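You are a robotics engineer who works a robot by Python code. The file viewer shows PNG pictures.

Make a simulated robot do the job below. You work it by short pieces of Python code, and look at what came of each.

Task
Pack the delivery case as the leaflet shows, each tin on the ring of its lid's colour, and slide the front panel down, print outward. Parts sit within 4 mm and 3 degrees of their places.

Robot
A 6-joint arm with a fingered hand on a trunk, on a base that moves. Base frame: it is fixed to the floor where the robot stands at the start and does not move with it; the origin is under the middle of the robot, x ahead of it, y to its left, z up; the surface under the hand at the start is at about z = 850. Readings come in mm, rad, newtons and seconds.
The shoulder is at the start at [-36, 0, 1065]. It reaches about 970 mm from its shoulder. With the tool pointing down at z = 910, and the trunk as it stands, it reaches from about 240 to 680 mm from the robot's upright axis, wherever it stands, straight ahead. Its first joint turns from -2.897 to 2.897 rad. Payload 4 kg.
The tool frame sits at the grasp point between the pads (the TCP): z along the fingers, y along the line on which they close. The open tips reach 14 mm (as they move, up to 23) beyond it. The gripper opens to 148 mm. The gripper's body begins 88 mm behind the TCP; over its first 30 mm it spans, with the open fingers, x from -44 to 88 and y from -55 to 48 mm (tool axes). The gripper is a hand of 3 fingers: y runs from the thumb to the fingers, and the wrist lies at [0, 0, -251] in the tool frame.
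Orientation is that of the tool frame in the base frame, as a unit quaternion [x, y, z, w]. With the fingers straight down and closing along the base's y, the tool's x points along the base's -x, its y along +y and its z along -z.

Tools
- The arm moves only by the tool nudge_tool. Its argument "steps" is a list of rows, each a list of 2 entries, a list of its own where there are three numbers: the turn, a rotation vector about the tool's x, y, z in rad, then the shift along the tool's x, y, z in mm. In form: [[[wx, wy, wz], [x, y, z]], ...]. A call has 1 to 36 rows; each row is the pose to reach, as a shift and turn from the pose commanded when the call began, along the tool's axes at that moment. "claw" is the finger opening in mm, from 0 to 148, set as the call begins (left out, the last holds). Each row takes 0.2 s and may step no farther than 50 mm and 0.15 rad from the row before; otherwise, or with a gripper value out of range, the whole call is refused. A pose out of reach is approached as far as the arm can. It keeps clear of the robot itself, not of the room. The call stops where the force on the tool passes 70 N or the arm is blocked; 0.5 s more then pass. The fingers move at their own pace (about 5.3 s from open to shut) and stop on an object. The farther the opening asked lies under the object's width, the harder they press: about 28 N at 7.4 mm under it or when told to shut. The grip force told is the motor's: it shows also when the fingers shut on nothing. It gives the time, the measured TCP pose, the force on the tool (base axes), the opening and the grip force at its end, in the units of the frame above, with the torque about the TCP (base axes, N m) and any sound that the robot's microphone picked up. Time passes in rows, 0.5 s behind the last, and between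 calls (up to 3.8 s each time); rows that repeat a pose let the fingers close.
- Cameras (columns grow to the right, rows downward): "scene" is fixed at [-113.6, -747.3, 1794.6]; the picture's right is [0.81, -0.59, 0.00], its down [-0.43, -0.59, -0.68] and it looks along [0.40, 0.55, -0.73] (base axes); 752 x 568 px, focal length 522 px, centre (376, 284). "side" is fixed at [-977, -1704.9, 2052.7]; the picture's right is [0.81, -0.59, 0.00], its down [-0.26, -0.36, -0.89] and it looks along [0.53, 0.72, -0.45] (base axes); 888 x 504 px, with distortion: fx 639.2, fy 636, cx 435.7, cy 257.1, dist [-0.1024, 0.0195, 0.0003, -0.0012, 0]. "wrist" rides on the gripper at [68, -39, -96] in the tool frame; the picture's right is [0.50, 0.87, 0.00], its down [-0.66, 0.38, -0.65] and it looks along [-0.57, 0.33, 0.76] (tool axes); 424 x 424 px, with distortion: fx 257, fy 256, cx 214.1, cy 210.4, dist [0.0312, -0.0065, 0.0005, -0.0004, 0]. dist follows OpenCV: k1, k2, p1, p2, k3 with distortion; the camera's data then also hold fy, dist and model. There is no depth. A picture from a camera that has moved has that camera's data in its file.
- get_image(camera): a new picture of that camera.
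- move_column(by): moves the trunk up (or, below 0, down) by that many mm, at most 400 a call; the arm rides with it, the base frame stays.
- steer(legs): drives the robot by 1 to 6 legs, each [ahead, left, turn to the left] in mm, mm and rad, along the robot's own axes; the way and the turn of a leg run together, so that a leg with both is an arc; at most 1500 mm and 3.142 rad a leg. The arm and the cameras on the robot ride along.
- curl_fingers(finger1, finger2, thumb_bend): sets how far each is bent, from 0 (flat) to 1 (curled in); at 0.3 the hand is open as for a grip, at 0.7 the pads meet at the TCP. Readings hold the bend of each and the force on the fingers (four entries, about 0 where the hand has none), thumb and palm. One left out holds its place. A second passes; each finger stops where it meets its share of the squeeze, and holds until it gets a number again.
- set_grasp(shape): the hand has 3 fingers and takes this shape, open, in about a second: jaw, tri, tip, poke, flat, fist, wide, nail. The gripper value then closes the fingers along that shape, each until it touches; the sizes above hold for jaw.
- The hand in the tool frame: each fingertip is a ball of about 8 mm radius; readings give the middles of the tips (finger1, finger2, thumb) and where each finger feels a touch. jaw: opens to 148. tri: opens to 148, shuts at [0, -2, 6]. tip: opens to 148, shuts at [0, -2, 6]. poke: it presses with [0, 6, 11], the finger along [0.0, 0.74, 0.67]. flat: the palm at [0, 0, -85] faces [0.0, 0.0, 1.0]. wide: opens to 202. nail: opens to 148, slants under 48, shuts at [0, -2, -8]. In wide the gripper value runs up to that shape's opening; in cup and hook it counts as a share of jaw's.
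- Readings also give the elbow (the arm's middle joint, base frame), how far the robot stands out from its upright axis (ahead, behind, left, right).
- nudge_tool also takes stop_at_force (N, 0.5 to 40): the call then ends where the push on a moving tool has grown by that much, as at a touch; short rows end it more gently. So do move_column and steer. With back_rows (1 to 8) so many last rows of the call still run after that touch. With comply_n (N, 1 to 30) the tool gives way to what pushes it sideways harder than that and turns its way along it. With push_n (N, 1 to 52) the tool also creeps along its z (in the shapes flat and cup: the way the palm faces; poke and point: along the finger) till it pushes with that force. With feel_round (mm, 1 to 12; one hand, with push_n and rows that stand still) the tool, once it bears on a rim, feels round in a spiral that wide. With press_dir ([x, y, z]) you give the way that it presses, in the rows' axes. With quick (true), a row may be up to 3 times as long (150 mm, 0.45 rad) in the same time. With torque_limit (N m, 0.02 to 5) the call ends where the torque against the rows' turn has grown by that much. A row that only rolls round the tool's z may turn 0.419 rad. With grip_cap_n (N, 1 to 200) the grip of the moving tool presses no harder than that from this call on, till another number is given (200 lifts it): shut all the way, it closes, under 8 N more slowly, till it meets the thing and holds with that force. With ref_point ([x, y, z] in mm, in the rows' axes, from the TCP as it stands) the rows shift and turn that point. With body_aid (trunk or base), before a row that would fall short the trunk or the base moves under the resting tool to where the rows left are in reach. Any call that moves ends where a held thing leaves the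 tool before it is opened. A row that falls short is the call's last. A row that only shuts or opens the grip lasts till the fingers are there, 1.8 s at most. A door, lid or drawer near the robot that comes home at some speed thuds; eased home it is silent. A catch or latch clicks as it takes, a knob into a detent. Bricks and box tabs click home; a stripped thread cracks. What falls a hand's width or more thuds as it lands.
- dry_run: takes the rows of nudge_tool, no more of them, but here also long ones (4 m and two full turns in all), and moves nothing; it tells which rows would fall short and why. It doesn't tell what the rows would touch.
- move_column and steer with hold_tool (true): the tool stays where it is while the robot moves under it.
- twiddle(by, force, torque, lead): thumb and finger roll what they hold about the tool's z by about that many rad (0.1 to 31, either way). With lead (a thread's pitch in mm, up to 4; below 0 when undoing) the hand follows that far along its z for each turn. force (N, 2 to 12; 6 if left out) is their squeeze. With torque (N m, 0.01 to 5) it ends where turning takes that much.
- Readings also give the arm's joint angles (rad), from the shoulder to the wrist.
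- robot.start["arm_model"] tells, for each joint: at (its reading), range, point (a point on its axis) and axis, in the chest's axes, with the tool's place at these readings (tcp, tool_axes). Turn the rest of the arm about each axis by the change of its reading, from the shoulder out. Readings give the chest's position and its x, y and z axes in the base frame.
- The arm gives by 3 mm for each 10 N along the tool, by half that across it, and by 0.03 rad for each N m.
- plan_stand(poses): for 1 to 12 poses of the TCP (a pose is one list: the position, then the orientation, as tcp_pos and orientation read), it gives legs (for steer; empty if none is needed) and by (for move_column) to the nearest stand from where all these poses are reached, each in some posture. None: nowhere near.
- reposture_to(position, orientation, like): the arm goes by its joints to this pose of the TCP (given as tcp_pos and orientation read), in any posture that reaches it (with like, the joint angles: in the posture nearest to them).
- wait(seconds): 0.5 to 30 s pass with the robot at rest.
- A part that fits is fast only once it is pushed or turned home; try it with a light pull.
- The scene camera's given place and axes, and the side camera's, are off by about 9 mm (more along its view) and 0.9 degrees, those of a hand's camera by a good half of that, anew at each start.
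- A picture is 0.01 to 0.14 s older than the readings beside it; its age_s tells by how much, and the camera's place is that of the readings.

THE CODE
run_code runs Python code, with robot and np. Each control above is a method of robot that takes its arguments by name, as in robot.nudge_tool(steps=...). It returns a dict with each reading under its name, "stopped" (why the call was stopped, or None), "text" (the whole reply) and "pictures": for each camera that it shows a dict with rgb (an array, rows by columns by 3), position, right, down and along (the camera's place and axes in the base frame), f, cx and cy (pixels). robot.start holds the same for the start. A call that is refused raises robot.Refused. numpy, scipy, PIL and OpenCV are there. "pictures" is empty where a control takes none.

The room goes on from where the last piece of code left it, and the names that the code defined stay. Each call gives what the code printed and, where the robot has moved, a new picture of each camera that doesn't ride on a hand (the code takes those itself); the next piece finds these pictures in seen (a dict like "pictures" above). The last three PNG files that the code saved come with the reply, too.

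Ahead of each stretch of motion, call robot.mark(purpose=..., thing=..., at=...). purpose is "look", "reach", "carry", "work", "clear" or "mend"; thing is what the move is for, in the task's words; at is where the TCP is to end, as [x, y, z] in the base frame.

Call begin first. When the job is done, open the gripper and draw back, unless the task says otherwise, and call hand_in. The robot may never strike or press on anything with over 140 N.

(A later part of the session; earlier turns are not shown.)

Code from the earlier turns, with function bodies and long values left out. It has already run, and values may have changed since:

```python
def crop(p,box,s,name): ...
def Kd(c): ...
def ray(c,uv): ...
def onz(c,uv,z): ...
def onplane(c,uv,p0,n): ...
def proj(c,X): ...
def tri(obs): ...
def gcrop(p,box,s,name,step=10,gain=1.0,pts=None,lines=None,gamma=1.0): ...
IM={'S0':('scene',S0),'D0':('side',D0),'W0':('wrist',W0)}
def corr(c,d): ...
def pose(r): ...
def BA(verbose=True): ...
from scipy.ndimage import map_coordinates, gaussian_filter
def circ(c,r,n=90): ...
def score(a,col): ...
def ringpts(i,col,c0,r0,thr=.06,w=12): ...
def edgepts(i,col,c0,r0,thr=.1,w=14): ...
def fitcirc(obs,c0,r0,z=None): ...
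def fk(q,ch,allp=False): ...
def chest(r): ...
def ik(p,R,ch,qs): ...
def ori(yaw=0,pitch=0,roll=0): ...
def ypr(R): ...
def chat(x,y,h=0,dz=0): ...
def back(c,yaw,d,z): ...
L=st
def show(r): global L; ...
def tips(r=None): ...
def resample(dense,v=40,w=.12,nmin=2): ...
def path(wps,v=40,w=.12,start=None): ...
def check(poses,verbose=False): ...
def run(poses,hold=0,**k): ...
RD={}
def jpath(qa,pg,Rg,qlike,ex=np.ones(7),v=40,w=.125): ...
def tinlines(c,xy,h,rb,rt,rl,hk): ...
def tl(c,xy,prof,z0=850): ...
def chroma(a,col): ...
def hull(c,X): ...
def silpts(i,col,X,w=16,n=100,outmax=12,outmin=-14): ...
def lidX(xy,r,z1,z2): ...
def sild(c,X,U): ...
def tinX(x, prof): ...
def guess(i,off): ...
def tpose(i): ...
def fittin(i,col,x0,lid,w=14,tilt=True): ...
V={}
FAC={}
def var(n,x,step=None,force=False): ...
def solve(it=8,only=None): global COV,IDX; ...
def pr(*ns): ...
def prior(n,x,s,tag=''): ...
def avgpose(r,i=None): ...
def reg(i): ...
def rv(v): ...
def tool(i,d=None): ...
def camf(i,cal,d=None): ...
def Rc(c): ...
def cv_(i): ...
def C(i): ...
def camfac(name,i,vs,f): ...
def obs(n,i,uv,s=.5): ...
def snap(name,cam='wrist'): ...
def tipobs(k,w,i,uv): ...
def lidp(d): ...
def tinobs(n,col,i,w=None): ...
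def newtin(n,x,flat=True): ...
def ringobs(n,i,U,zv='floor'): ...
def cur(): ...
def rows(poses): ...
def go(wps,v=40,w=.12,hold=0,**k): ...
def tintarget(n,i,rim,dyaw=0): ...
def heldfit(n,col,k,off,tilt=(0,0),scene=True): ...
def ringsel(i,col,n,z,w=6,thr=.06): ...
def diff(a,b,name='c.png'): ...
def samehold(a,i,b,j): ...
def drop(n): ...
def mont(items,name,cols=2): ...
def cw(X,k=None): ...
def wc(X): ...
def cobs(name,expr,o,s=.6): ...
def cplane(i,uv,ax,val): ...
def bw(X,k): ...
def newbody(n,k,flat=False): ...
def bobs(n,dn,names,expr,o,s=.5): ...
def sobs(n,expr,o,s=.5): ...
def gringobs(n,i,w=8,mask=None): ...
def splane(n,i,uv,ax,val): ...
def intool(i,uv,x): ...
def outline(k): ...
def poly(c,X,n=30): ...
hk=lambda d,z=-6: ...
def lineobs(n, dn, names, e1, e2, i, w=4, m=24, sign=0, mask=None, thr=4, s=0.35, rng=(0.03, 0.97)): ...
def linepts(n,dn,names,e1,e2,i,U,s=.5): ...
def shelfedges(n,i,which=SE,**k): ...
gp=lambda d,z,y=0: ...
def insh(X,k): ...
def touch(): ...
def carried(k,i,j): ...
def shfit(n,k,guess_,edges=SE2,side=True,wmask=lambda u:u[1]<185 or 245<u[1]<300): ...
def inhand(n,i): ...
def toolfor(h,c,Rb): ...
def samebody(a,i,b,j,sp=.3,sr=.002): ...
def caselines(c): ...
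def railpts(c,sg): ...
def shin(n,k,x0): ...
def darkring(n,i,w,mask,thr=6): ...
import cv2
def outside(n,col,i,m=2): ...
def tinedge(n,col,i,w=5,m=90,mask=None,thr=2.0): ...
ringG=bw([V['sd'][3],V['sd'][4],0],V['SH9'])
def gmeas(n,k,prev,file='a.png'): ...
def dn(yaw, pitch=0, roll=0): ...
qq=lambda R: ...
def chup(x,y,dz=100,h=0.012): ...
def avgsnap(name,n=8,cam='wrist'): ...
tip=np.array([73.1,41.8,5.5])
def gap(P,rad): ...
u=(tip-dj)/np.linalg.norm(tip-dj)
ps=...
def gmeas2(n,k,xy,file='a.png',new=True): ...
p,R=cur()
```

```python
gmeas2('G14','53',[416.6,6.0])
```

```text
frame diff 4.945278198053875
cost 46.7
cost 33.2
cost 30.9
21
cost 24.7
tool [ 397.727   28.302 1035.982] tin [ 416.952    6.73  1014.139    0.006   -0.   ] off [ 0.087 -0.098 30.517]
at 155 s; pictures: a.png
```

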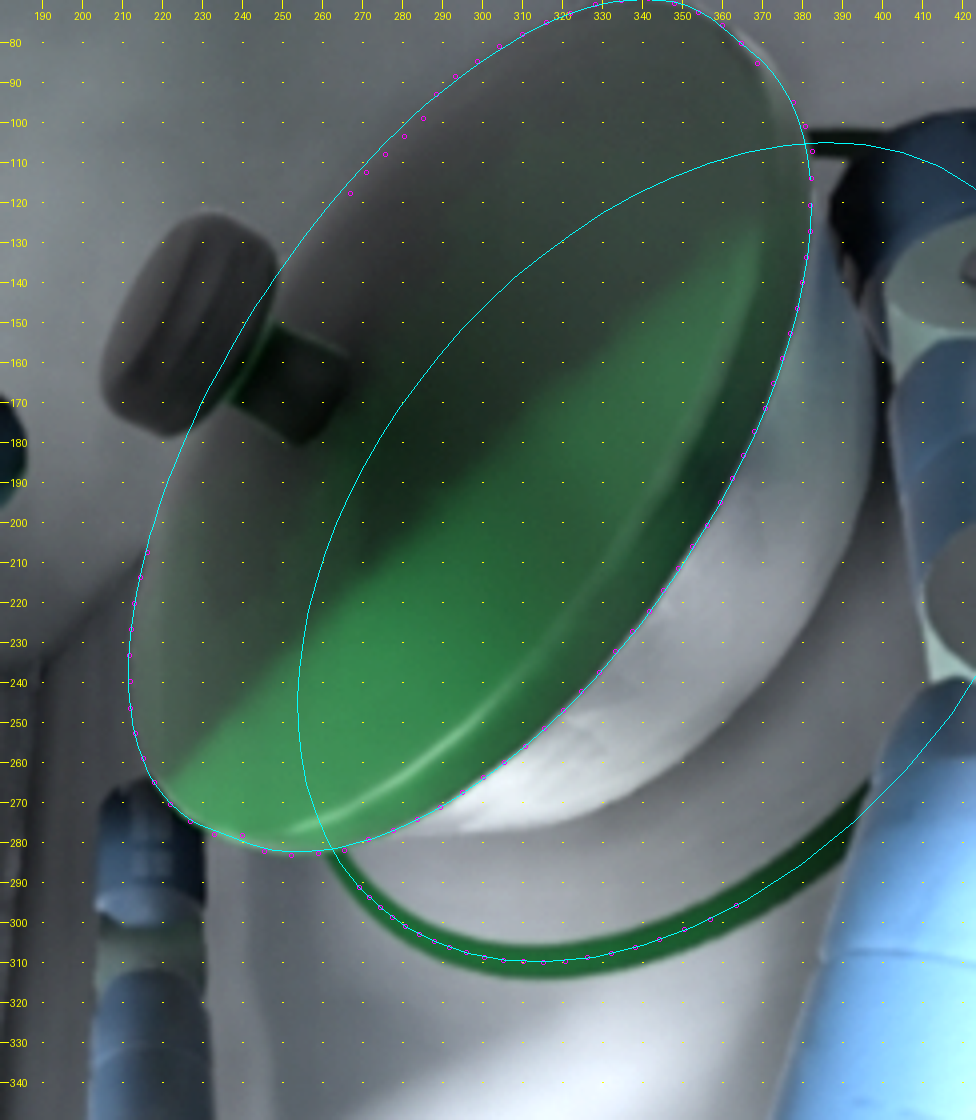

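```python
robot.mark(purpose='clear',thing='green tin',at=[250.,20.,1037.])
p,R=cur()
ps=[(p+[-1,-3,0],R)]+path([(p+[-20,-6,.5],R),(p+[-147,-8,1.5],R)],22,.1,(p+[-1,-3,0],R))
check(ps);run(ps)
```

```text
rows 10 ikerr 0.0 qmin [0.665 0.366 0.    1.068 2.086 0.773 0.889] qmax [0.846 0.645 0.    1.618 2.15  1.063 1.067]
t 157.5 stop None p [ 251.5   19.1 1039. ] ypr [ 1.26  0.01 -1.26] F [-0.1, -0.7, 0.6] T [0.0, -0.01, -0.01]
 gap 86.0 ff 0.1 fingers bend [0.28, 0.41, 0.6] forces [0.0, 0.0, 0.1, 0.0, 0.0, 0.1] tips [[73.2, 41.5, 5.5], [-53.4, 29.5, 6.1], [-0.1, -27.1, 5.9]]
 q [0.848, 0.367, 0.0, 1.614, 2.142, 1.063, 0.894] base [-361.7, 388.1, 0.012] chest [-411.0, 385.5, 897.9]
  {"joints allow a turn about the tool's z of": [2.094, -3.84]}
at 158 s; pictures: scene, side
```

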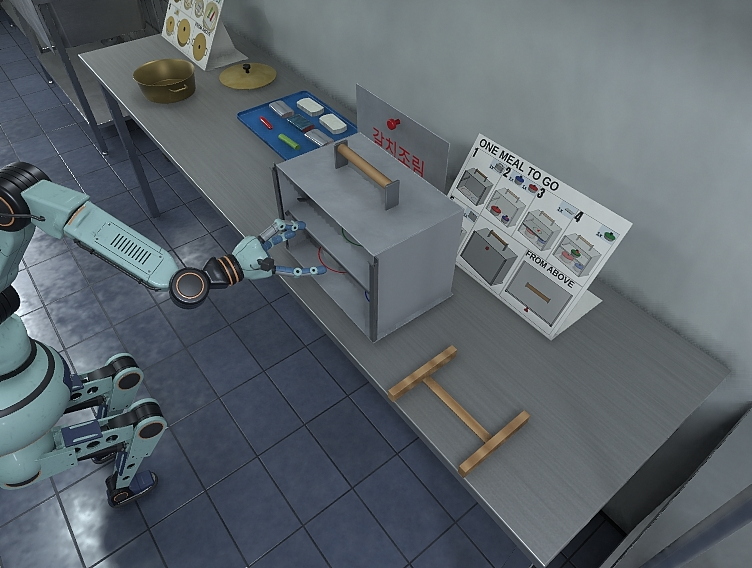

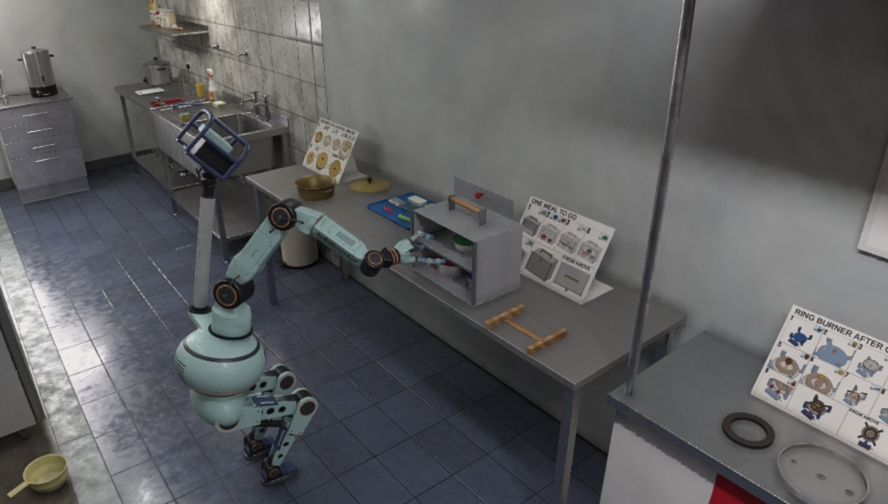

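```python
i='W54';snap(i);avgsnap(i,6);snap('S54','scene');snap('D54','side')
n='G15';newtin(n,V['G14'].copy(),False);prior(n,np.r_[V['G14'][:2],V['G9'][2],0,0],[100,100,.4,.004,.004])
U=darkring('SH9',i,5,lambda U:(U[:,0]>301)&(U[:,1]<70)|(U[:,0]>306)|(U[:,1]>154)|(U[:,0]+U[:,1]*.72>374))
solve(only=['T'+i])
for w in(4,2.5):
    U2=tinedge(n,'g',i,w,m=120,mask=lambda u:not(u[0]<242 and 74<u[1]<102),thr=1.2);solve(only=[n])
solve(only=[n,'T'+i]);print('tool',tool(i)[0],'tin',V[n],'off',V[n][:3]-ringG)
c=C(i);hull=lambda c,n,col:cv2.convexHull(proj(c,tinX(V[n],lidp(V['lid_'+col]))).astype(np.float32))[:,0]
print([ (k,V[k]) for k in V if 'ring' in k or k in('case','cd','floor')])
gcrop(c,(160,20,424,350),4,'b.png',gain=2,pts=np.r_[U,U2],lines=[proj(c,circ(ringG,V['sd'][5],60)),hull(c,'G14','g'),hull(c,'R12','r')]+caselines(c))
```

```text
frame diff 3.779733297733476
69
cost 2.0
cost 38.4
cost 34.0
cost 35.8
tool [ 250.058   18.955 1038.335] tin [ 415.15     6.98  1013.891   -0.003    0.004] off [-1.715  0.153 30.269]
[('floor', array([856.988])), ('ring_r', array([406.601,  82.264,  73.036])), ('ring_b', array([410.329, -87.918,  53.923])), ('case', array([297.758,   4.86 ,   0.021])), ('cd', array([ 180.268,  231.186, 1104.561,  193.861,   -8.109,    2.148, 1108.34 ]))]
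at 158 s; pictures: b.png
```

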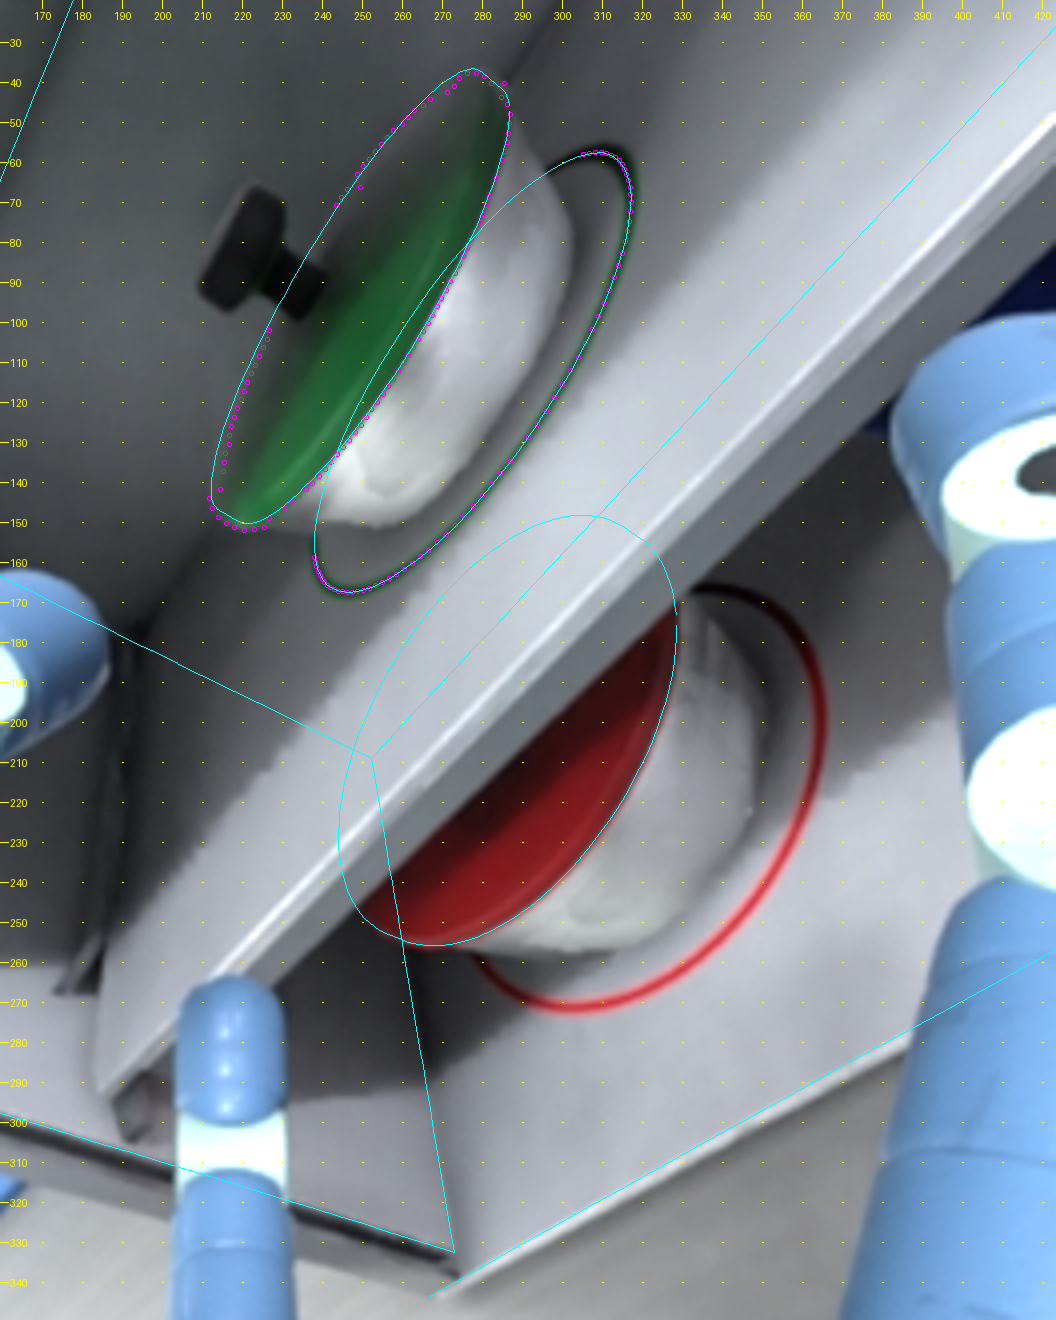

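```python
rb=V['ring_b'];tiles=[]
for i in [k for k in IM if k[0]=='W' and k[1:].isdigit() and 20<=int(k[1:])<=39]:
    c=C(i);X=np.array([rb[0],rb[1],880.]);D=Rc(c)@(X-c['position']);u=proj(c,X)
    print(i,np.round(tool(i)[0]),np.round(u),round(D[2]),RD[i]['bend'])
```

```text
W20 [407. -91. 925.] [284. 246.] 143 [0.42, 0.39, 0.63]
W21 [204. -54. 945.] [255. 129.] 314 [0.34, 0.32, 0.55]
W22 [ 207. -423.  944.] [139. 322.] 447 [0.34, 0.32, 0.55]
W23 [ 380. -416.  927.] [120. 339.] 369 [0.35, 0.32, 0.55]
W24 [ 332. -420.  926.] [115. 308.] 396 [0.33, 0.33, 0.55]
W25 [ 529. -412.  934.] [146. 461.] 304 [0.34, 0.32, 0.55]
W26 [ 475. -410.  902.] [116. 408.] 317 [0.34, 0.33, 0.55]
W27 [ 490. -409.  923.] [137. 404.] 330 [0.34, 0.32, 0.55]
W28 [ 153. -423.  861.] [138. 226.] 518 [0.34, 0.32, 0.55]
W29 [ 183. -430.  858.] [181. 261.] 518 [0.53, 0.53, 0.55]
W30 [ 233. -428.  874.] [172. 284.] 476 [0.6, 0.6, 0.55]
W31 [ 233. -428.  877.] [173. 284.] 475 [0.6, 0.6, 0.69]
W32 [ 235. -428.  894.] [182. 295.] 471 [0.59, 0.59, 0.71]
W33 [  69. -422.  984.] [242. 273.] 589 [0.59, 0.59, 0.71]
W34 [ 52. -52. 984.] [383. 140.] 385 [0.59, 0.59, 0.71]
W35 [ 86.  -0. 981.] [417. 109.] 330 [0.59, 0.59, 0.71]
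W36 [196.  -0. 983.] [445. 124.] 241 [0.59, 0.6, 0.71]
W37 [317.   2. 983.] [520. 154.] 141 [0.59, 0.59, 0.71]
W38 [332.   4. 982.] [539. 157.] 128 [0.58, 0.6, 0.71]
W39 [238.  16. 958.] [417.  56.] 206 [0.6, 0.6, 0.57]
at 158 s; pictures: none, as the robot has not moved
```

```python
print([k for k in FAC if 'B19' in k or 'ring_b' in k]);print(V['B19'],V['B0'],V['floor'])
V['Bx']=np.array([rb[0],rb[1],857+42.9,0,0])
c=C('W21');gcrop(c,(190,50,330,210),7,'a.png',gain=2,lines=[hull(c,'Bx','b'),proj(c,circ((rb[0],rb[1],857),rb[2],60))])
c=C('W20');gcrop(c,(170,100,424,390),4,'b.png',gain=2,lines=[hull(c,'Bx','b'),proj(c,circ((rb[0],rb[1],857),rb[2],60))])
del V['Bx']
```

```text
[('ring_b', 'S0'), ('ring_b', 'W0'), ('ring_b', 'W12'), ('ring_b', 'W18'), ('prior', 'B19'), ('B19', 'W19'), ('ring_b', 'W19'), ('same', 'B18', 'B19'), ('ring_b', 'W20'), ('ring_b', 'W21')]
[411.838 -87.782 906.389  -0.003   0.003] [289.091 664.919 892.864   0.      0.   ] [856.988]
at 158 s; pictures: a.png, b.png
```

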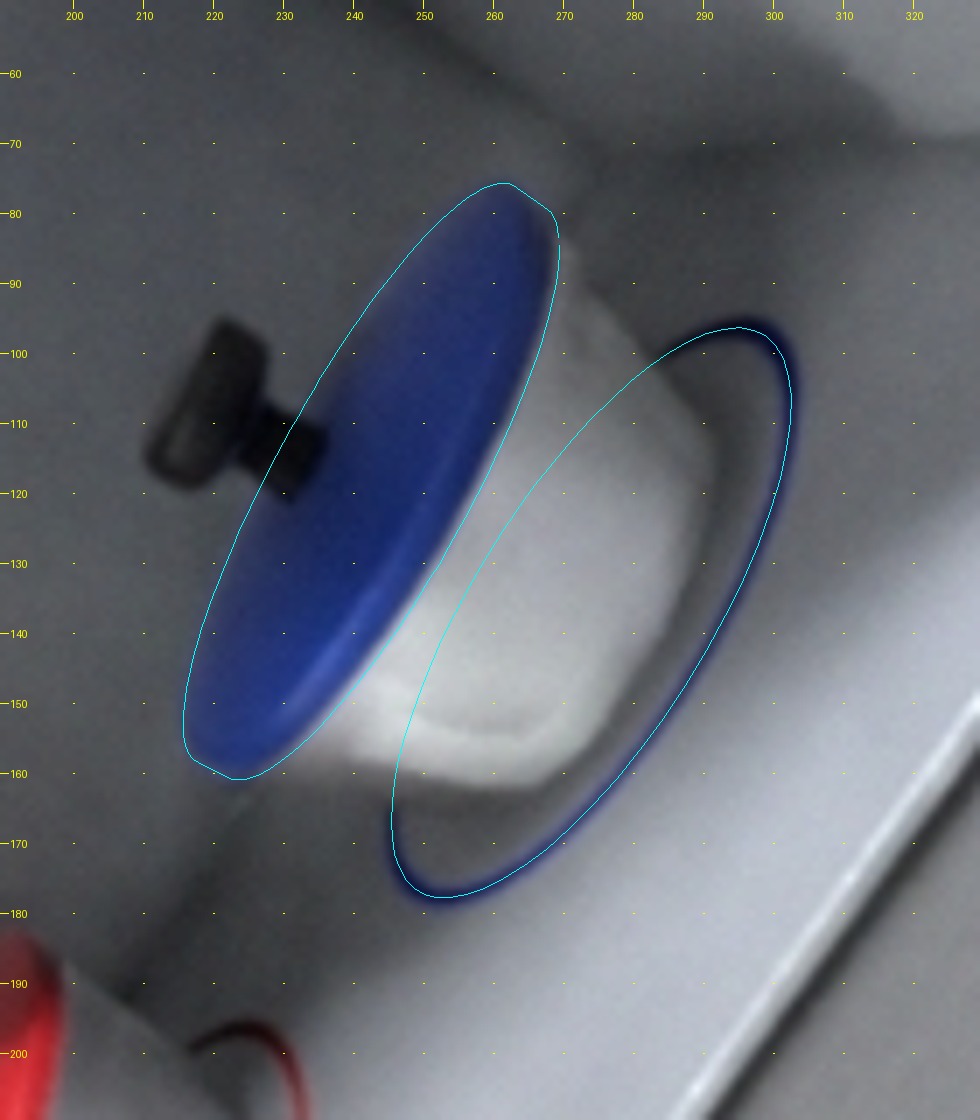

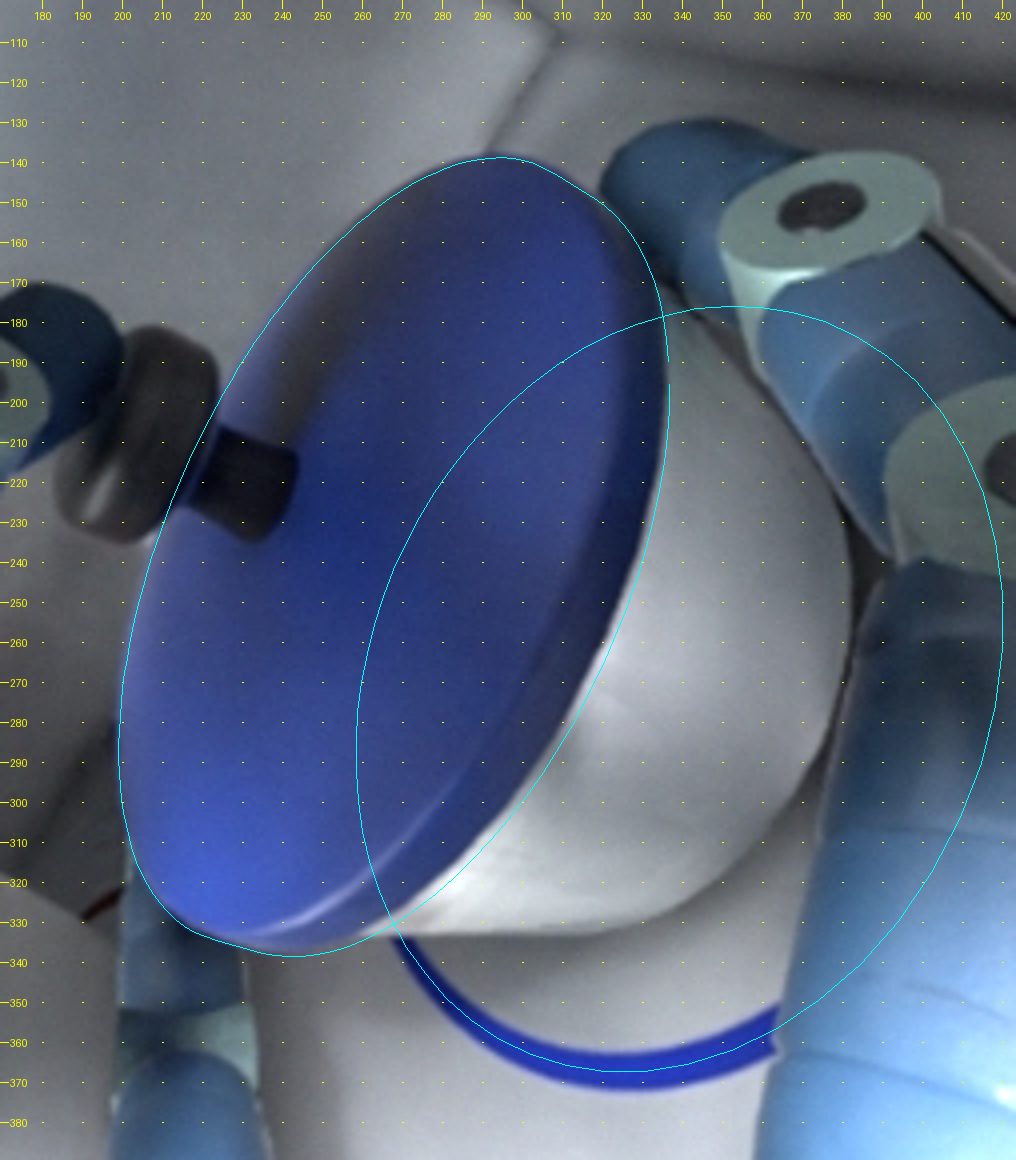

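```python
n='B20';newtin(n,np.array([rb[0]+1,rb[1],899.9,0,0]),False)
for w in(4,2.5):
    U2=tinedge(n,'b','W20',w,m=100,mask=lambda u:not(u[0]<232 and 178<u[1]<238) and not(u[1]>322 and u[0]<262),thr=1.5);solve(only=[n])
solve(only=[n,'TW20']);print(V[n],V[n][:2]-rb[:2])
n='B21';newtin(n,np.array([rb[0]+1,rb[1],899.9,0,0]),False);prior(n,np.r_[rb[:2],899.9,0,0],[100,100,.4,.004,.004])
for w in(3,2):
    U2=tinedge(n,'b','W21',w,m=100,mask=lambda u:not(u[0]<238 and 102<u[1]<124),thr=1.2);solve(only=[n])
solve(only=[n,'TW21']);print(V[n],V[n][:2]-rb[:2])
c=C('W21');gcrop(c,(200,60,320,190),8,'a.png',gain=2,pts=U2,lines=[hull(c,n,'b'),proj(c,circ((rb[0],rb[1],857),rb[2],60)),proj(c,circ((rb[0],rb[1],857),37.5,60))])
c=C('W20');gcrop(c,(170,100,424,390),4,'b.png',gain=2,lines=[hull(c,'B20','b'),proj(c,circ((rb[0],rb[1],857),rb[2],60)),proj(c,circ((*V['B20'][:2],857),37.5,60))])
c=C('W39');gcrop(c,(290,0,424,160),6,'c.png',gain=2,lines=[hull(c,'B20','b'),proj(c,circ((rb[0],rb[1],857),rb[2],60))])
```

```text
Traceback (most recent call last):
  File "code27", line 15, in solve
    a=[V[n] for n in vs];r=np.atleast_1d(f(*a));w=1/np.sqrt(1+(r/2)**2) if rob else np.ones(len(r));J=[];ii=[]
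                                         ~^^^^
  File "code27", line 56, in <lambda>
    FAC[name,i]=(al,lambda *a:f(camf(i,*a[:len(cs)]),*[a[j] for j in ix]),True)
                              ~^^^^^^^^^^^^^^^^^^^^^^^^^^^^^^^^^^^^^^^^^^
  File "code88", line 10, in <lambda>
    U=np.array(U);s=.4*np.sqrt(max(1,len(U)/12));camfac(n,i,[n,'lid_'+col],lambda c,x,d:sild(c,tinX(x,lidp(d)),U)/s);return U
                                                                                        ~~~~^^^^^^^^^^^^^^^^^^^^^
  File "code20", line 30, in sild
    _,E=hull(c,X);return (U@E[:,:2].T+E[:,2]).max(1)
        ~~~~^^^^^
TypeError: <lambda>() missing 1 required positional argument: 'col'
at 158 s; pictures: none, as the robot has not moved
```

```python
import linecache
src=''.join(linecache.getlines('code20'));k=src.find('def hull');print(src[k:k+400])
tinhull=hull
blk=src[k:];blk=blk[:blk.find('\ndef ',5)];exec(blk)
n='B20';newtin(n,np.array([rb[0]+1,rb[1],899.9,0,0]),False)
for w in(4,2.5):
    U2=tinedge(n,'b','W20',w,m=100,mask=lambda u:not(u[0]<232 and 178<u[1]<238) and not(u[1]>322 and u[0]<262),thr=1.5);solve(only=[n])
solve(only=[n,'TW20']);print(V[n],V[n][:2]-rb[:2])
n='B21';newtin(n,np.array([rb[0]+1,rb[1],899.9,0,0]),False);prior(n,np.r_[rb[:2],899.9,0,0],[100,100,.4,.004,.004])
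for w in(3,2):
    U2=tinedge(n,'b','W21',w,m=100,mask=lambda u:not(u[0]<238 and 102<u[1]<124),thr=1.2);solve(only=[n])
solve(only=[n,'TW21']);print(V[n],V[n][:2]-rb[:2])
c=C('W21');gcrop(c,(200,60,320,190),8,'a.png',gain=2,pts=U2,lines=[tinhull(c,n,'b'),proj(c,circ((rb[0],rb[1],857),rb[2],60)),proj(c,circ((*V['B20'][:2],857),39,60))])
c=C('W20');gcrop(c,(170,100,424,390),4,'b.png',gain=2,lines=[tinhull(c,'B20','b'),proj(c,circ((rb[0],rb[1],857),rb[2],60)),proj(c,circ((*V['B20'][:2],857),39,60))])
c=C('W39');gcrop(c,(290,0,424,160),6,'c.png',gain=2,lines=[tinhull(c,'B20','b'),proj(c,circ((rb[0],rb[1],857),rb[2],60))])
```

```text
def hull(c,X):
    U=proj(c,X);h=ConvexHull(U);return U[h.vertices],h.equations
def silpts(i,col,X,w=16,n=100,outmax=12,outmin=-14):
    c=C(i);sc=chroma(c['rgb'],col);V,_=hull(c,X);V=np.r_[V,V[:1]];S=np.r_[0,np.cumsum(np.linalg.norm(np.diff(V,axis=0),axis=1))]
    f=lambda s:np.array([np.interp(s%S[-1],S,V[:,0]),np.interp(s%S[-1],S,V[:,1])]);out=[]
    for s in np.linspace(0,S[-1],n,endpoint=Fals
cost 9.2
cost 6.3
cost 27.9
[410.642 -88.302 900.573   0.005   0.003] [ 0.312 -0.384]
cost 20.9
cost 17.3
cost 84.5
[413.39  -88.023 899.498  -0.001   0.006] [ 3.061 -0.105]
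at 158 s; pictures: a.png, b.png, c.png
```

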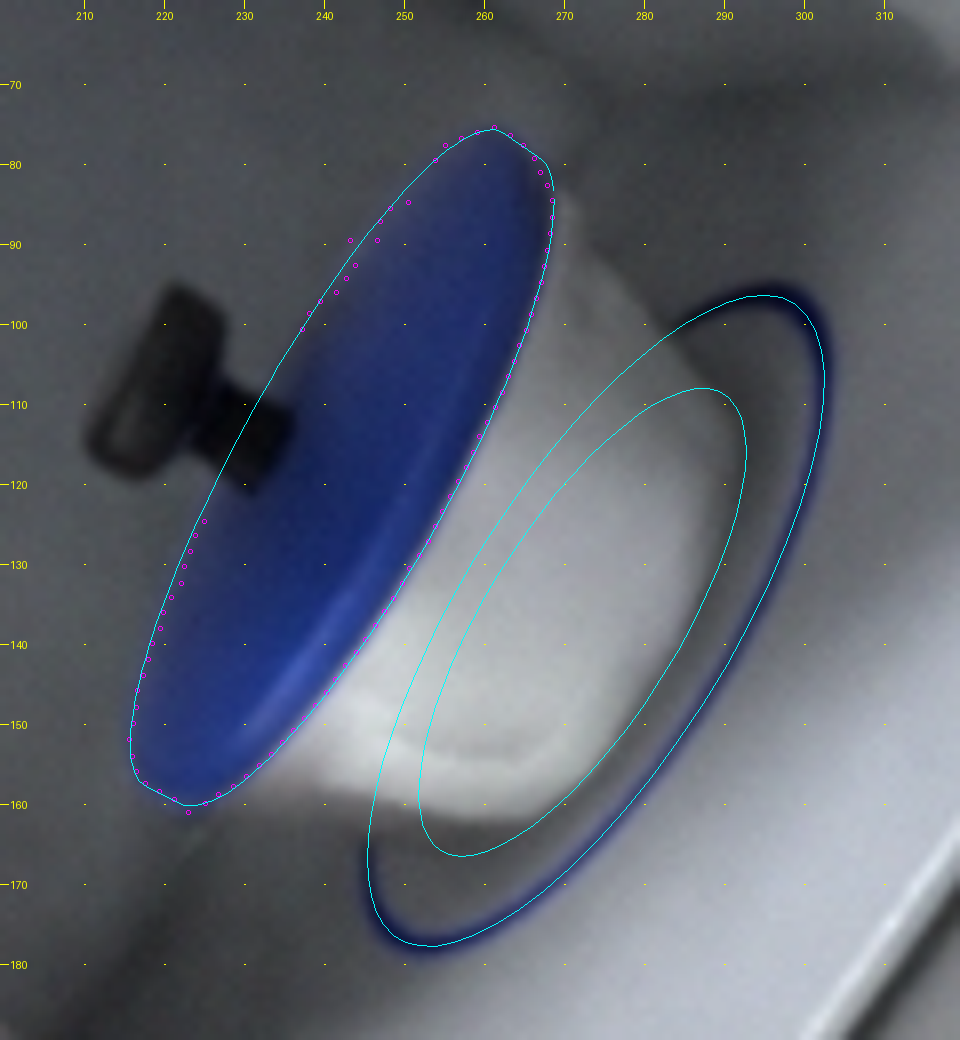

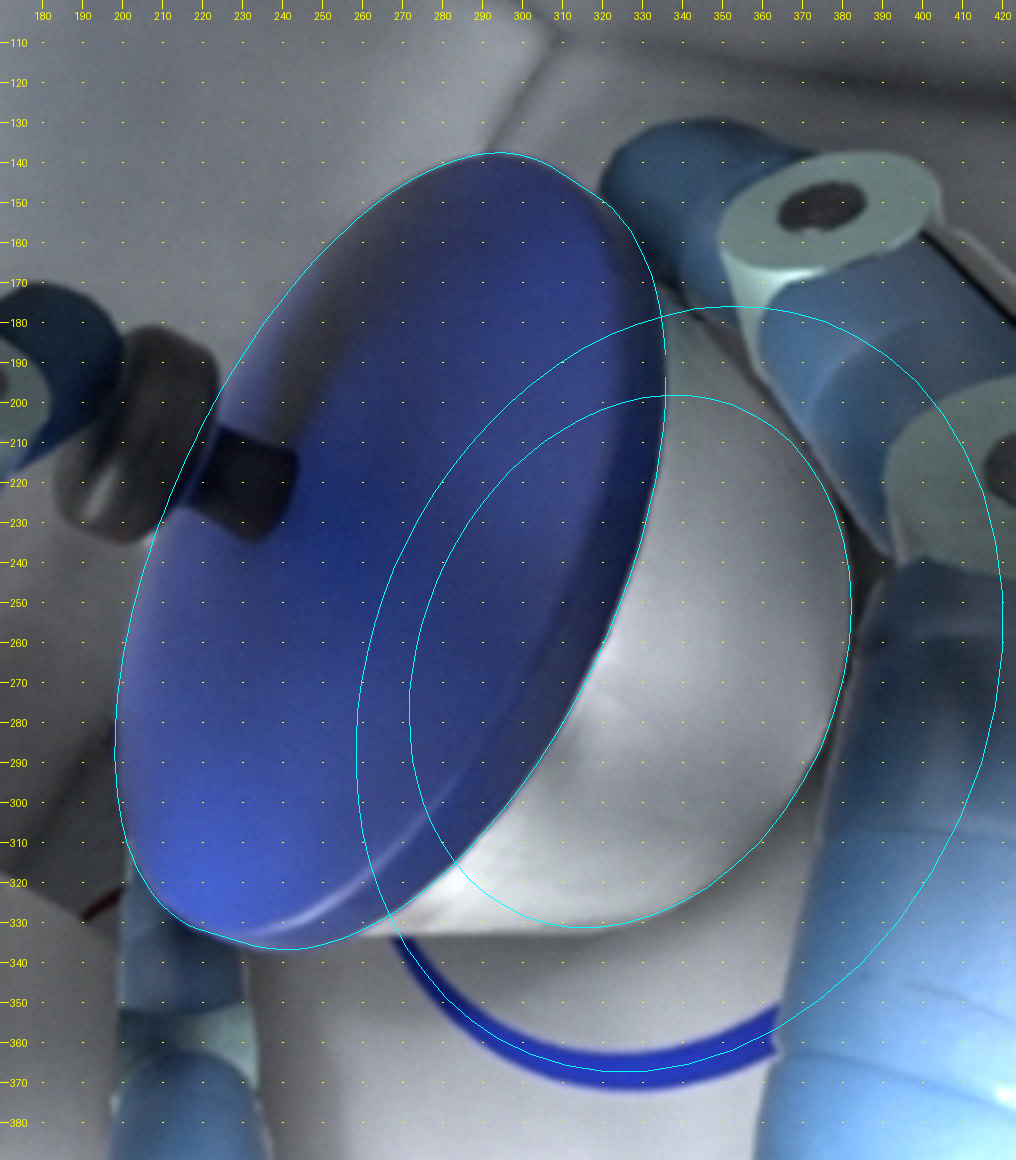

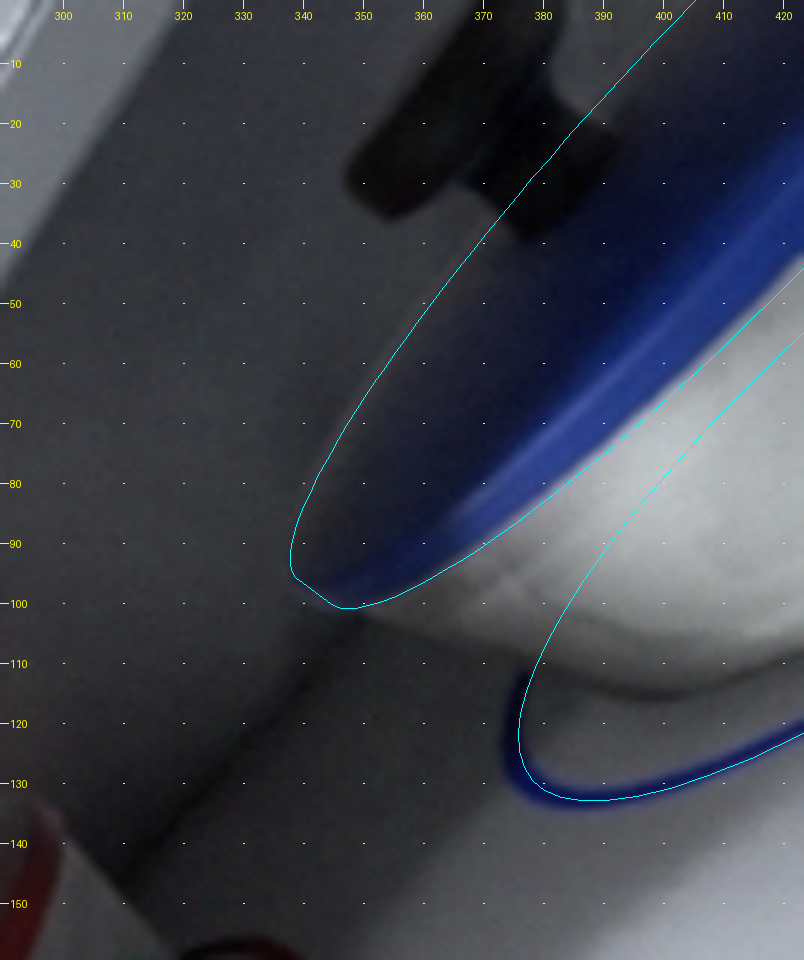

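```python
def darkring2(n,i,w,mask,thr=4):
    c=C(i);g=c['rgb'].astype(float);sc=-g[...,1];x=V[n];out=[]
    for t in np.linspace(0,2*np.pi,150,endpoint=False):
        rr=np.linspace(x[2]-w,x[2]+w,61);uv=proj(c,np.stack([x[0]+rr*np.cos(t),x[1]+rr*np.sin(t),0*rr+V['floor'][0]],1))
        if uv.min()<1 or uv.max()>422 or not mask(uv).all(): continue
        v=map_coordinates(sc,[uv[:,1],uv[:,0]],order=1);b=max(v[0],v[-1])
        if v.max()-b<thr: continue
        ww=np.clip(v-(b+v.max())/2,0,None); out.append((uv*ww[:,None]).sum(0)/ww.sum())
    U=np.array(out);print(n,i,len(U))
    if len(U)>3: ringobs(n,i,U)
    return U
n='B21';V[n]=V['B20']*[1,1,1,0,0];prior(n,np.r_[rb[:2],900.2,0,0],[100,100,.5,.003,.003])
Ua=darkring2('ring_b','W39',6,lambda U:U[:,1]>114)
Ub=darkring2('ring_b','W51',4,lambda U:(U[:,1]>134)&(U[:,0]<385+(U[:,1]-134)*.45))
for i in('W51','W54'): darkring2('ring_r',i,5,lambda U:(U[:,0]>350)|(U[:,1]>261)|(U[:,0]+U[:,1]>585))
P={}
P['W21']=tinedge(n,'b','W21',2.5,m=100,mask=lambda u:not(u[0]<238 and 102<u[1]<124),thr=1.2)
P['W39']=tinedge(n,'b','W39',3,m=100,mask=lambda u:u[0]+u[1]*1.2>455,thr=1.2)
P['W44']=tinedge(n,'b','W44',4,m=140,mask=lambda u:u[0]>387 and u[1]>80,thr=1.2)
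P['W51']=tinedge(n,'b','W51',4,m=200,mask=lambda u:367<u[0]<382 and u[1]>125,thr=1.)
solve(only=[n,'TW21','TW39','TW44','TW51','TW54','G12','G15']);print(V[n],V[n][:2]-rb[:2])
for f,i,b in(('a.png','W44',(330,40,424,140)),('b.png','W51',(340,70,424,170)),('c.png','W39',(320,20,424,140))):
    c=C(i);gcrop(c,b,8,f,gain=2.5,pts=P[i],lines=[tinhull(c,n,'b'),proj(c,circ((rb[0],rb[1],857),rb[2],60))])
```

```text
ring_b W39 33
ring_b W51 14
ring_r W51 41
ring_r W54 63
cost 230.1
[410.908 -88.395 900.204  -0.      0.006] [ 0.578 -0.477]
at 158 s; pictures: a.png, b.png, c.png
```

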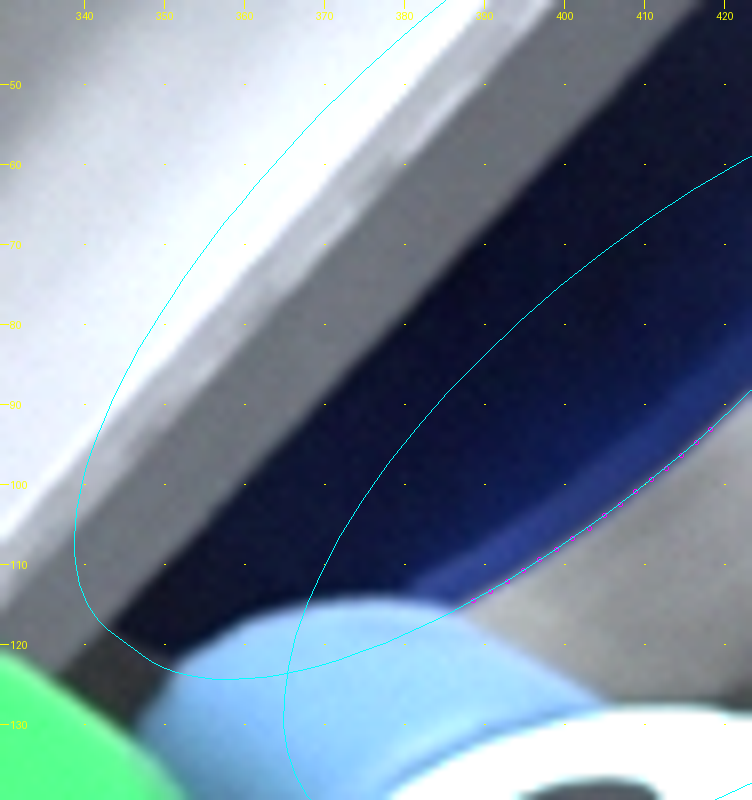

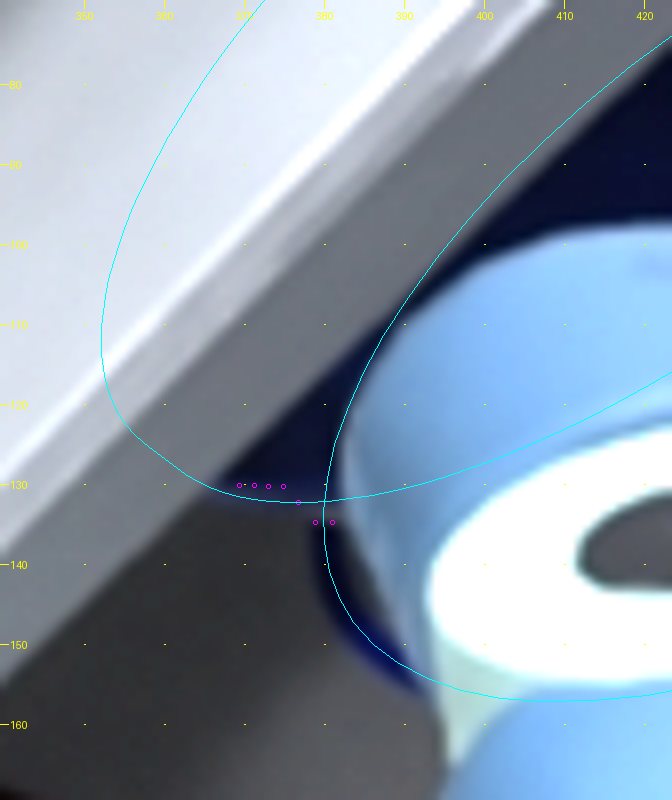

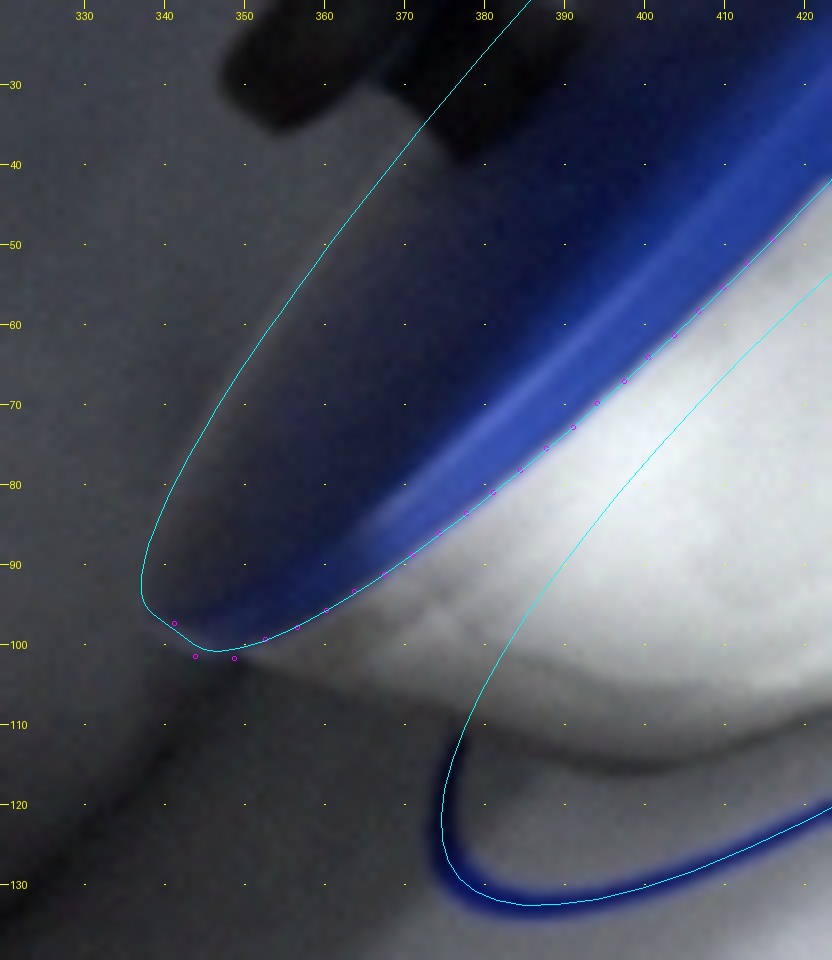

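```python
robot.mark(purpose='reach',thing='front panel',at=[667.,222.,1100.])
show(robot.move_column(by=265));print(L['text'])
snap('W55');snap('S55','scene');snap('D55','side')
gcrop(C('W55'),(0,0,424,424),2,'a.png',step=40,gain=1.2)
```

```text
t 161.3 stop None p [ 248.8   19.8 1302.5] ypr [ 1.14  0.12 -1.03] F [-0.2, 0.1, -0.1] T [-0.03, 0.03, -0.02]
 gap 86.0 ff 0.1 fingers bend [0.28, 0.41, 0.6] forces [0.0, 0.0, 0.0, 0.0, 0.0, 0.1] tips [[73.2, 41.5, 5.5], [-53.4, 29.5, 6.1], [-0.1, -27.1, 5.9]]
 q [0.815, 0.468, 0.0, 1.662, 2.093, 1.009, 0.81] base [-362.0, 388.1, 0.012] chest [-401.5, 385.1, 1165.8]
t: 161.3
tcp_pos: [248.8, 19.8, 1302.5]
orientation: [0.51, -0.491, 0.499, -0.5]
wrist_force: [-0.2, 0.1, -0.1]
wrist_torque: [-0.03, 0.03, -0.02]
finger_gap: 86.0
finger_force: 0.1
shape: fingers
bend: [0.28, 0.41, 0.6]
finger forces: [0.0, 0.0, 0.0, 0.0, 0.0, 0.1]
fingertips: [[73.2, 41.5, 5.5], [-53.4, 29.5, 6.1], [-0.1, -27.1, 5.9]]
joint angles: [0.815, 0.468, 0.0, 1.662, 2.093, 1.009, 0.81]
elbow: [-206.7, 238.6, 1472.5]
trunk travel left (down, up): [-312.0, 5.0]
robot x, y, heading: [-362.0, 388.1, 0.012]
stands out: [623.0, 260.0, 344.0, 468.0]
chest position: [-401.5, 385.1, 1165.8]
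chest axes: [[0.997, 0.0109, -0.0766], [-0.0109, 0.9999, 0.0], [0.0766, 0.0009, 0.9971]]
at 161 s; pictures: scene, side, a.png
```

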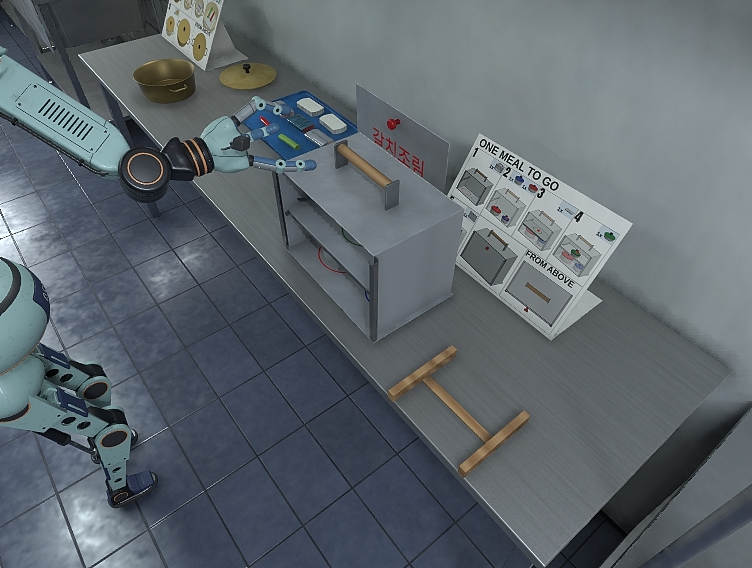

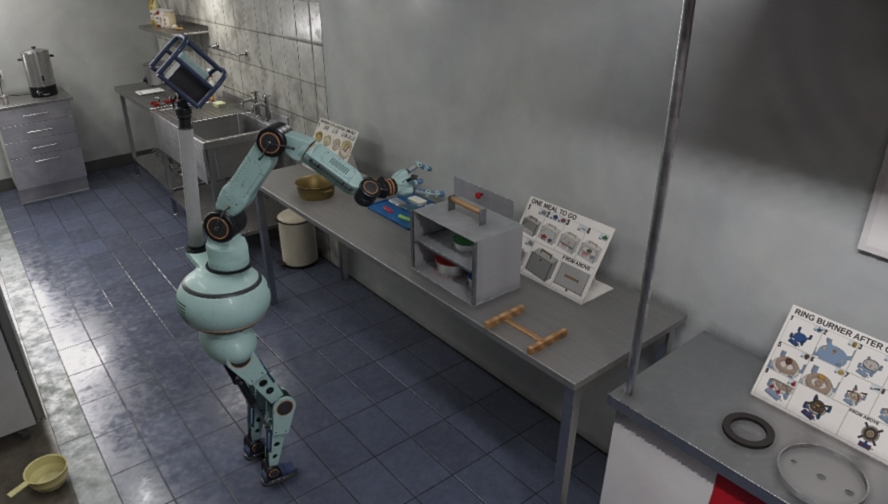

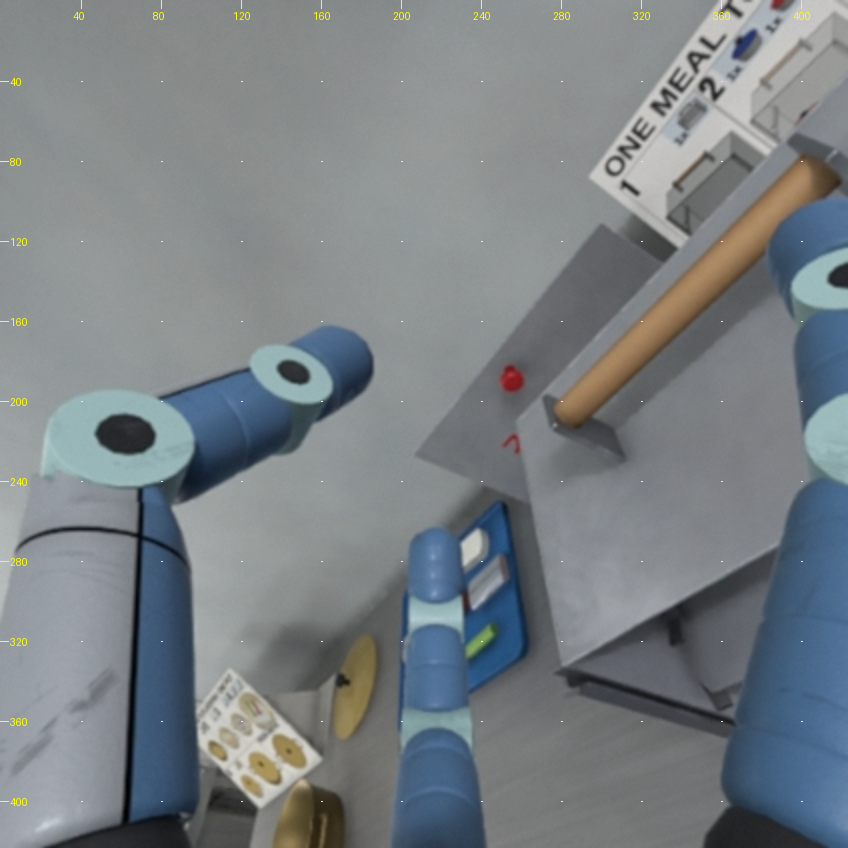

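```python
s=C('S55');d=C('D55')
print('belly, scene',[np.round(onplane(s,(48,295),[0,y,0],[0,1,0])) for y in(388,330,290)])
print('belly, side',[np.round(onplane(d,(269,294),[0,y,0],[0,1,0])) for y in(388,330,290)])
print('knee',tri([(s,(118,437)),(d,(286,406))])[0],'toe',onz(s,(155,478),20))
c0=chest(L);b0=np.array(L['robot x, y, heading'][:2])
def chup(x,y): return c0[0]+np.r_[np.array([x,y])-b0,0],c0[1]
for bx,by in((20,222),(30,320),(40,350),(45,392)):
    ch=chup(bx,by);print('base',bx,by)
    q=np.array([0,.8,0,.6,0,1.7,0])
    for pp in[(667,222,1100),(667,222,1150),(600,410,1200),(450,430,1300),(300,400,1375),(291,200,1375),(291,5,1372),(291,5,1125)]:
        q,e=ik(np.array(pp,float),dn(1.5),ch,q);print('  ',pp,q,e)
c=C('W55');gcrop(c,(195,100,330,260),7,'a.png',gain=1.3);gcrop(c,(260,310,370,380),10,'b.png',gain=1.5)
gcrop(s,(345,70,465,190),9,'c.png',gain=1.3)
```

```text
belly, scene [array([-255.,  388.,  841.]), array([-247.,  330.,  890.]), array([-242.,  290.,  923.])]
belly, side [array([-251.,  388.,  825.]), array([-271.,  330.,  859.]), array([-285.,  290.,  882.])]
knee [-295.894  248.348  382.048] toe [-286.193  275.264   20.   ]
base 20 222
   (667, 222, 1100) [ 0.007  0.789  0.     0.89   0.001  1.385 -0.022] 0.0
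   (667, 222, 1150) [ 0.007  0.788  0.     0.749  0.001  1.528 -0.022] 0.0
   (600, 410, 1200) [-0.314  0.637  0.     0.889 -0.024  1.542  0.298] 0.0
   (450, 430, 1300) [-0.464  0.216  0.     1.284 -0.034  1.573  0.448] 0.0
   (300, 400, 1375) [-0.608 -0.154  0.     1.521 -0.044  1.712  0.585] 0.0
   (291, 200, 1375) [ 0.092 -0.323  0.     1.666  0.007  1.723 -0.106] 0.0
   (291, 5, 1372) [ 0.732 -0.119  0.     1.499  0.052  1.704 -0.739] 0.0
   (291, 5, 1125) [ 0.694 -0.041  0.     2.144  0.059  0.98  -0.741] 0.0
base 30 320
   (667, 222, 1100) [ 0.161  0.778  0.     0.914  0.013  1.374 -0.179] 0.0
   (667, 222, 1150) [ 0.162  0.774  0.     0.777  0.012  1.515 -0.178] 0.0
   (600, 410, 1200) [-0.154  0.512  0.     1.103 -0.012  1.452  0.139] 0.0
   (450, 430, 1300) [-0.264  0.086  0.     1.453 -0.02   1.529  0.249] 0.0
   (300, 400, 1375) [-0.315 -0.294  0.     1.644 -0.024  1.719  0.295] 0.0
   (291, 200, 1375) [ 0.477 -0.281  0.     1.636  0.036  1.718 -0.485] 0.0
   (291, 5, 1372) [ 0.938  0.059  0.     1.309  0.063  1.728 -0.942] 0.0
   (291, 5, 1125) [ 0.9    0.119  0.     1.961  0.071  1.015 -0.951] 0.0
base 40 350
   (667, 222, 1100) [ 0.211  0.76   0.     0.95   0.016  1.357 -0.229] 0.0
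   (667, 222, 1150) [ 0.212  0.752  0.     0.82   0.016  1.495 -0.228] 0.0
   (600, 410, 1200) [-0.103  0.465  0.     1.18  -0.008  1.421  0.088] 0.0
   (450, 430, 1300) [-0.198  0.039  0.     1.51  -0.015  1.517  0.183] 0.0
   (300, 400, 1375) [-0.209 -0.339  0.     1.68  -0.016  1.726  0.191] 0.0
   (291, 200, 1375) [ 0.593 -0.265  0.     1.626  0.043  1.717 -0.601] 0.0
   (291, 5, 1372) [ 1.002  0.113  0.     1.247  0.065  1.741 -1.004] 0.0
   (291, 5, 1125) [ 0.964  0.164  0.     1.906  0.073  1.029 -1.015] 0.0
base 45 392
   (667, 222, 1100) [ 0.277  0.779  0.     0.916  0.021  1.373 -0.295] 0.0
   (667, 222, 1150) [ 0.278  0.775  0.     0.779  0.021  1.514 -0.294] 0.0
   (600, 410, 1200) [-0.027  0.439  0.     1.221 -0.002  1.404  0.012] 0.0
   (450, 430, 1300) [-0.094  0.008  0.     1.547 -0.007  1.511  0.079] 0.0
   (300, 400, 1375) [-0.034 -0.366  0.     1.701 -0.003  1.73   0.018] 0.0
   (291, 200, 1375) [ 0.724 -0.21   0.     1.581  0.051  1.714 -0.731] 0.0
   (291, 5, 1372) [ 1.063  0.213  0.     1.117  0.068  1.773 -1.063] 0.0
   (291, 5, 1125) [ 1.027  0.244  0.     1.799  0.075  1.06  -1.077] 0.0
at 161 s; pictures: a.png, b.png, c.png
```

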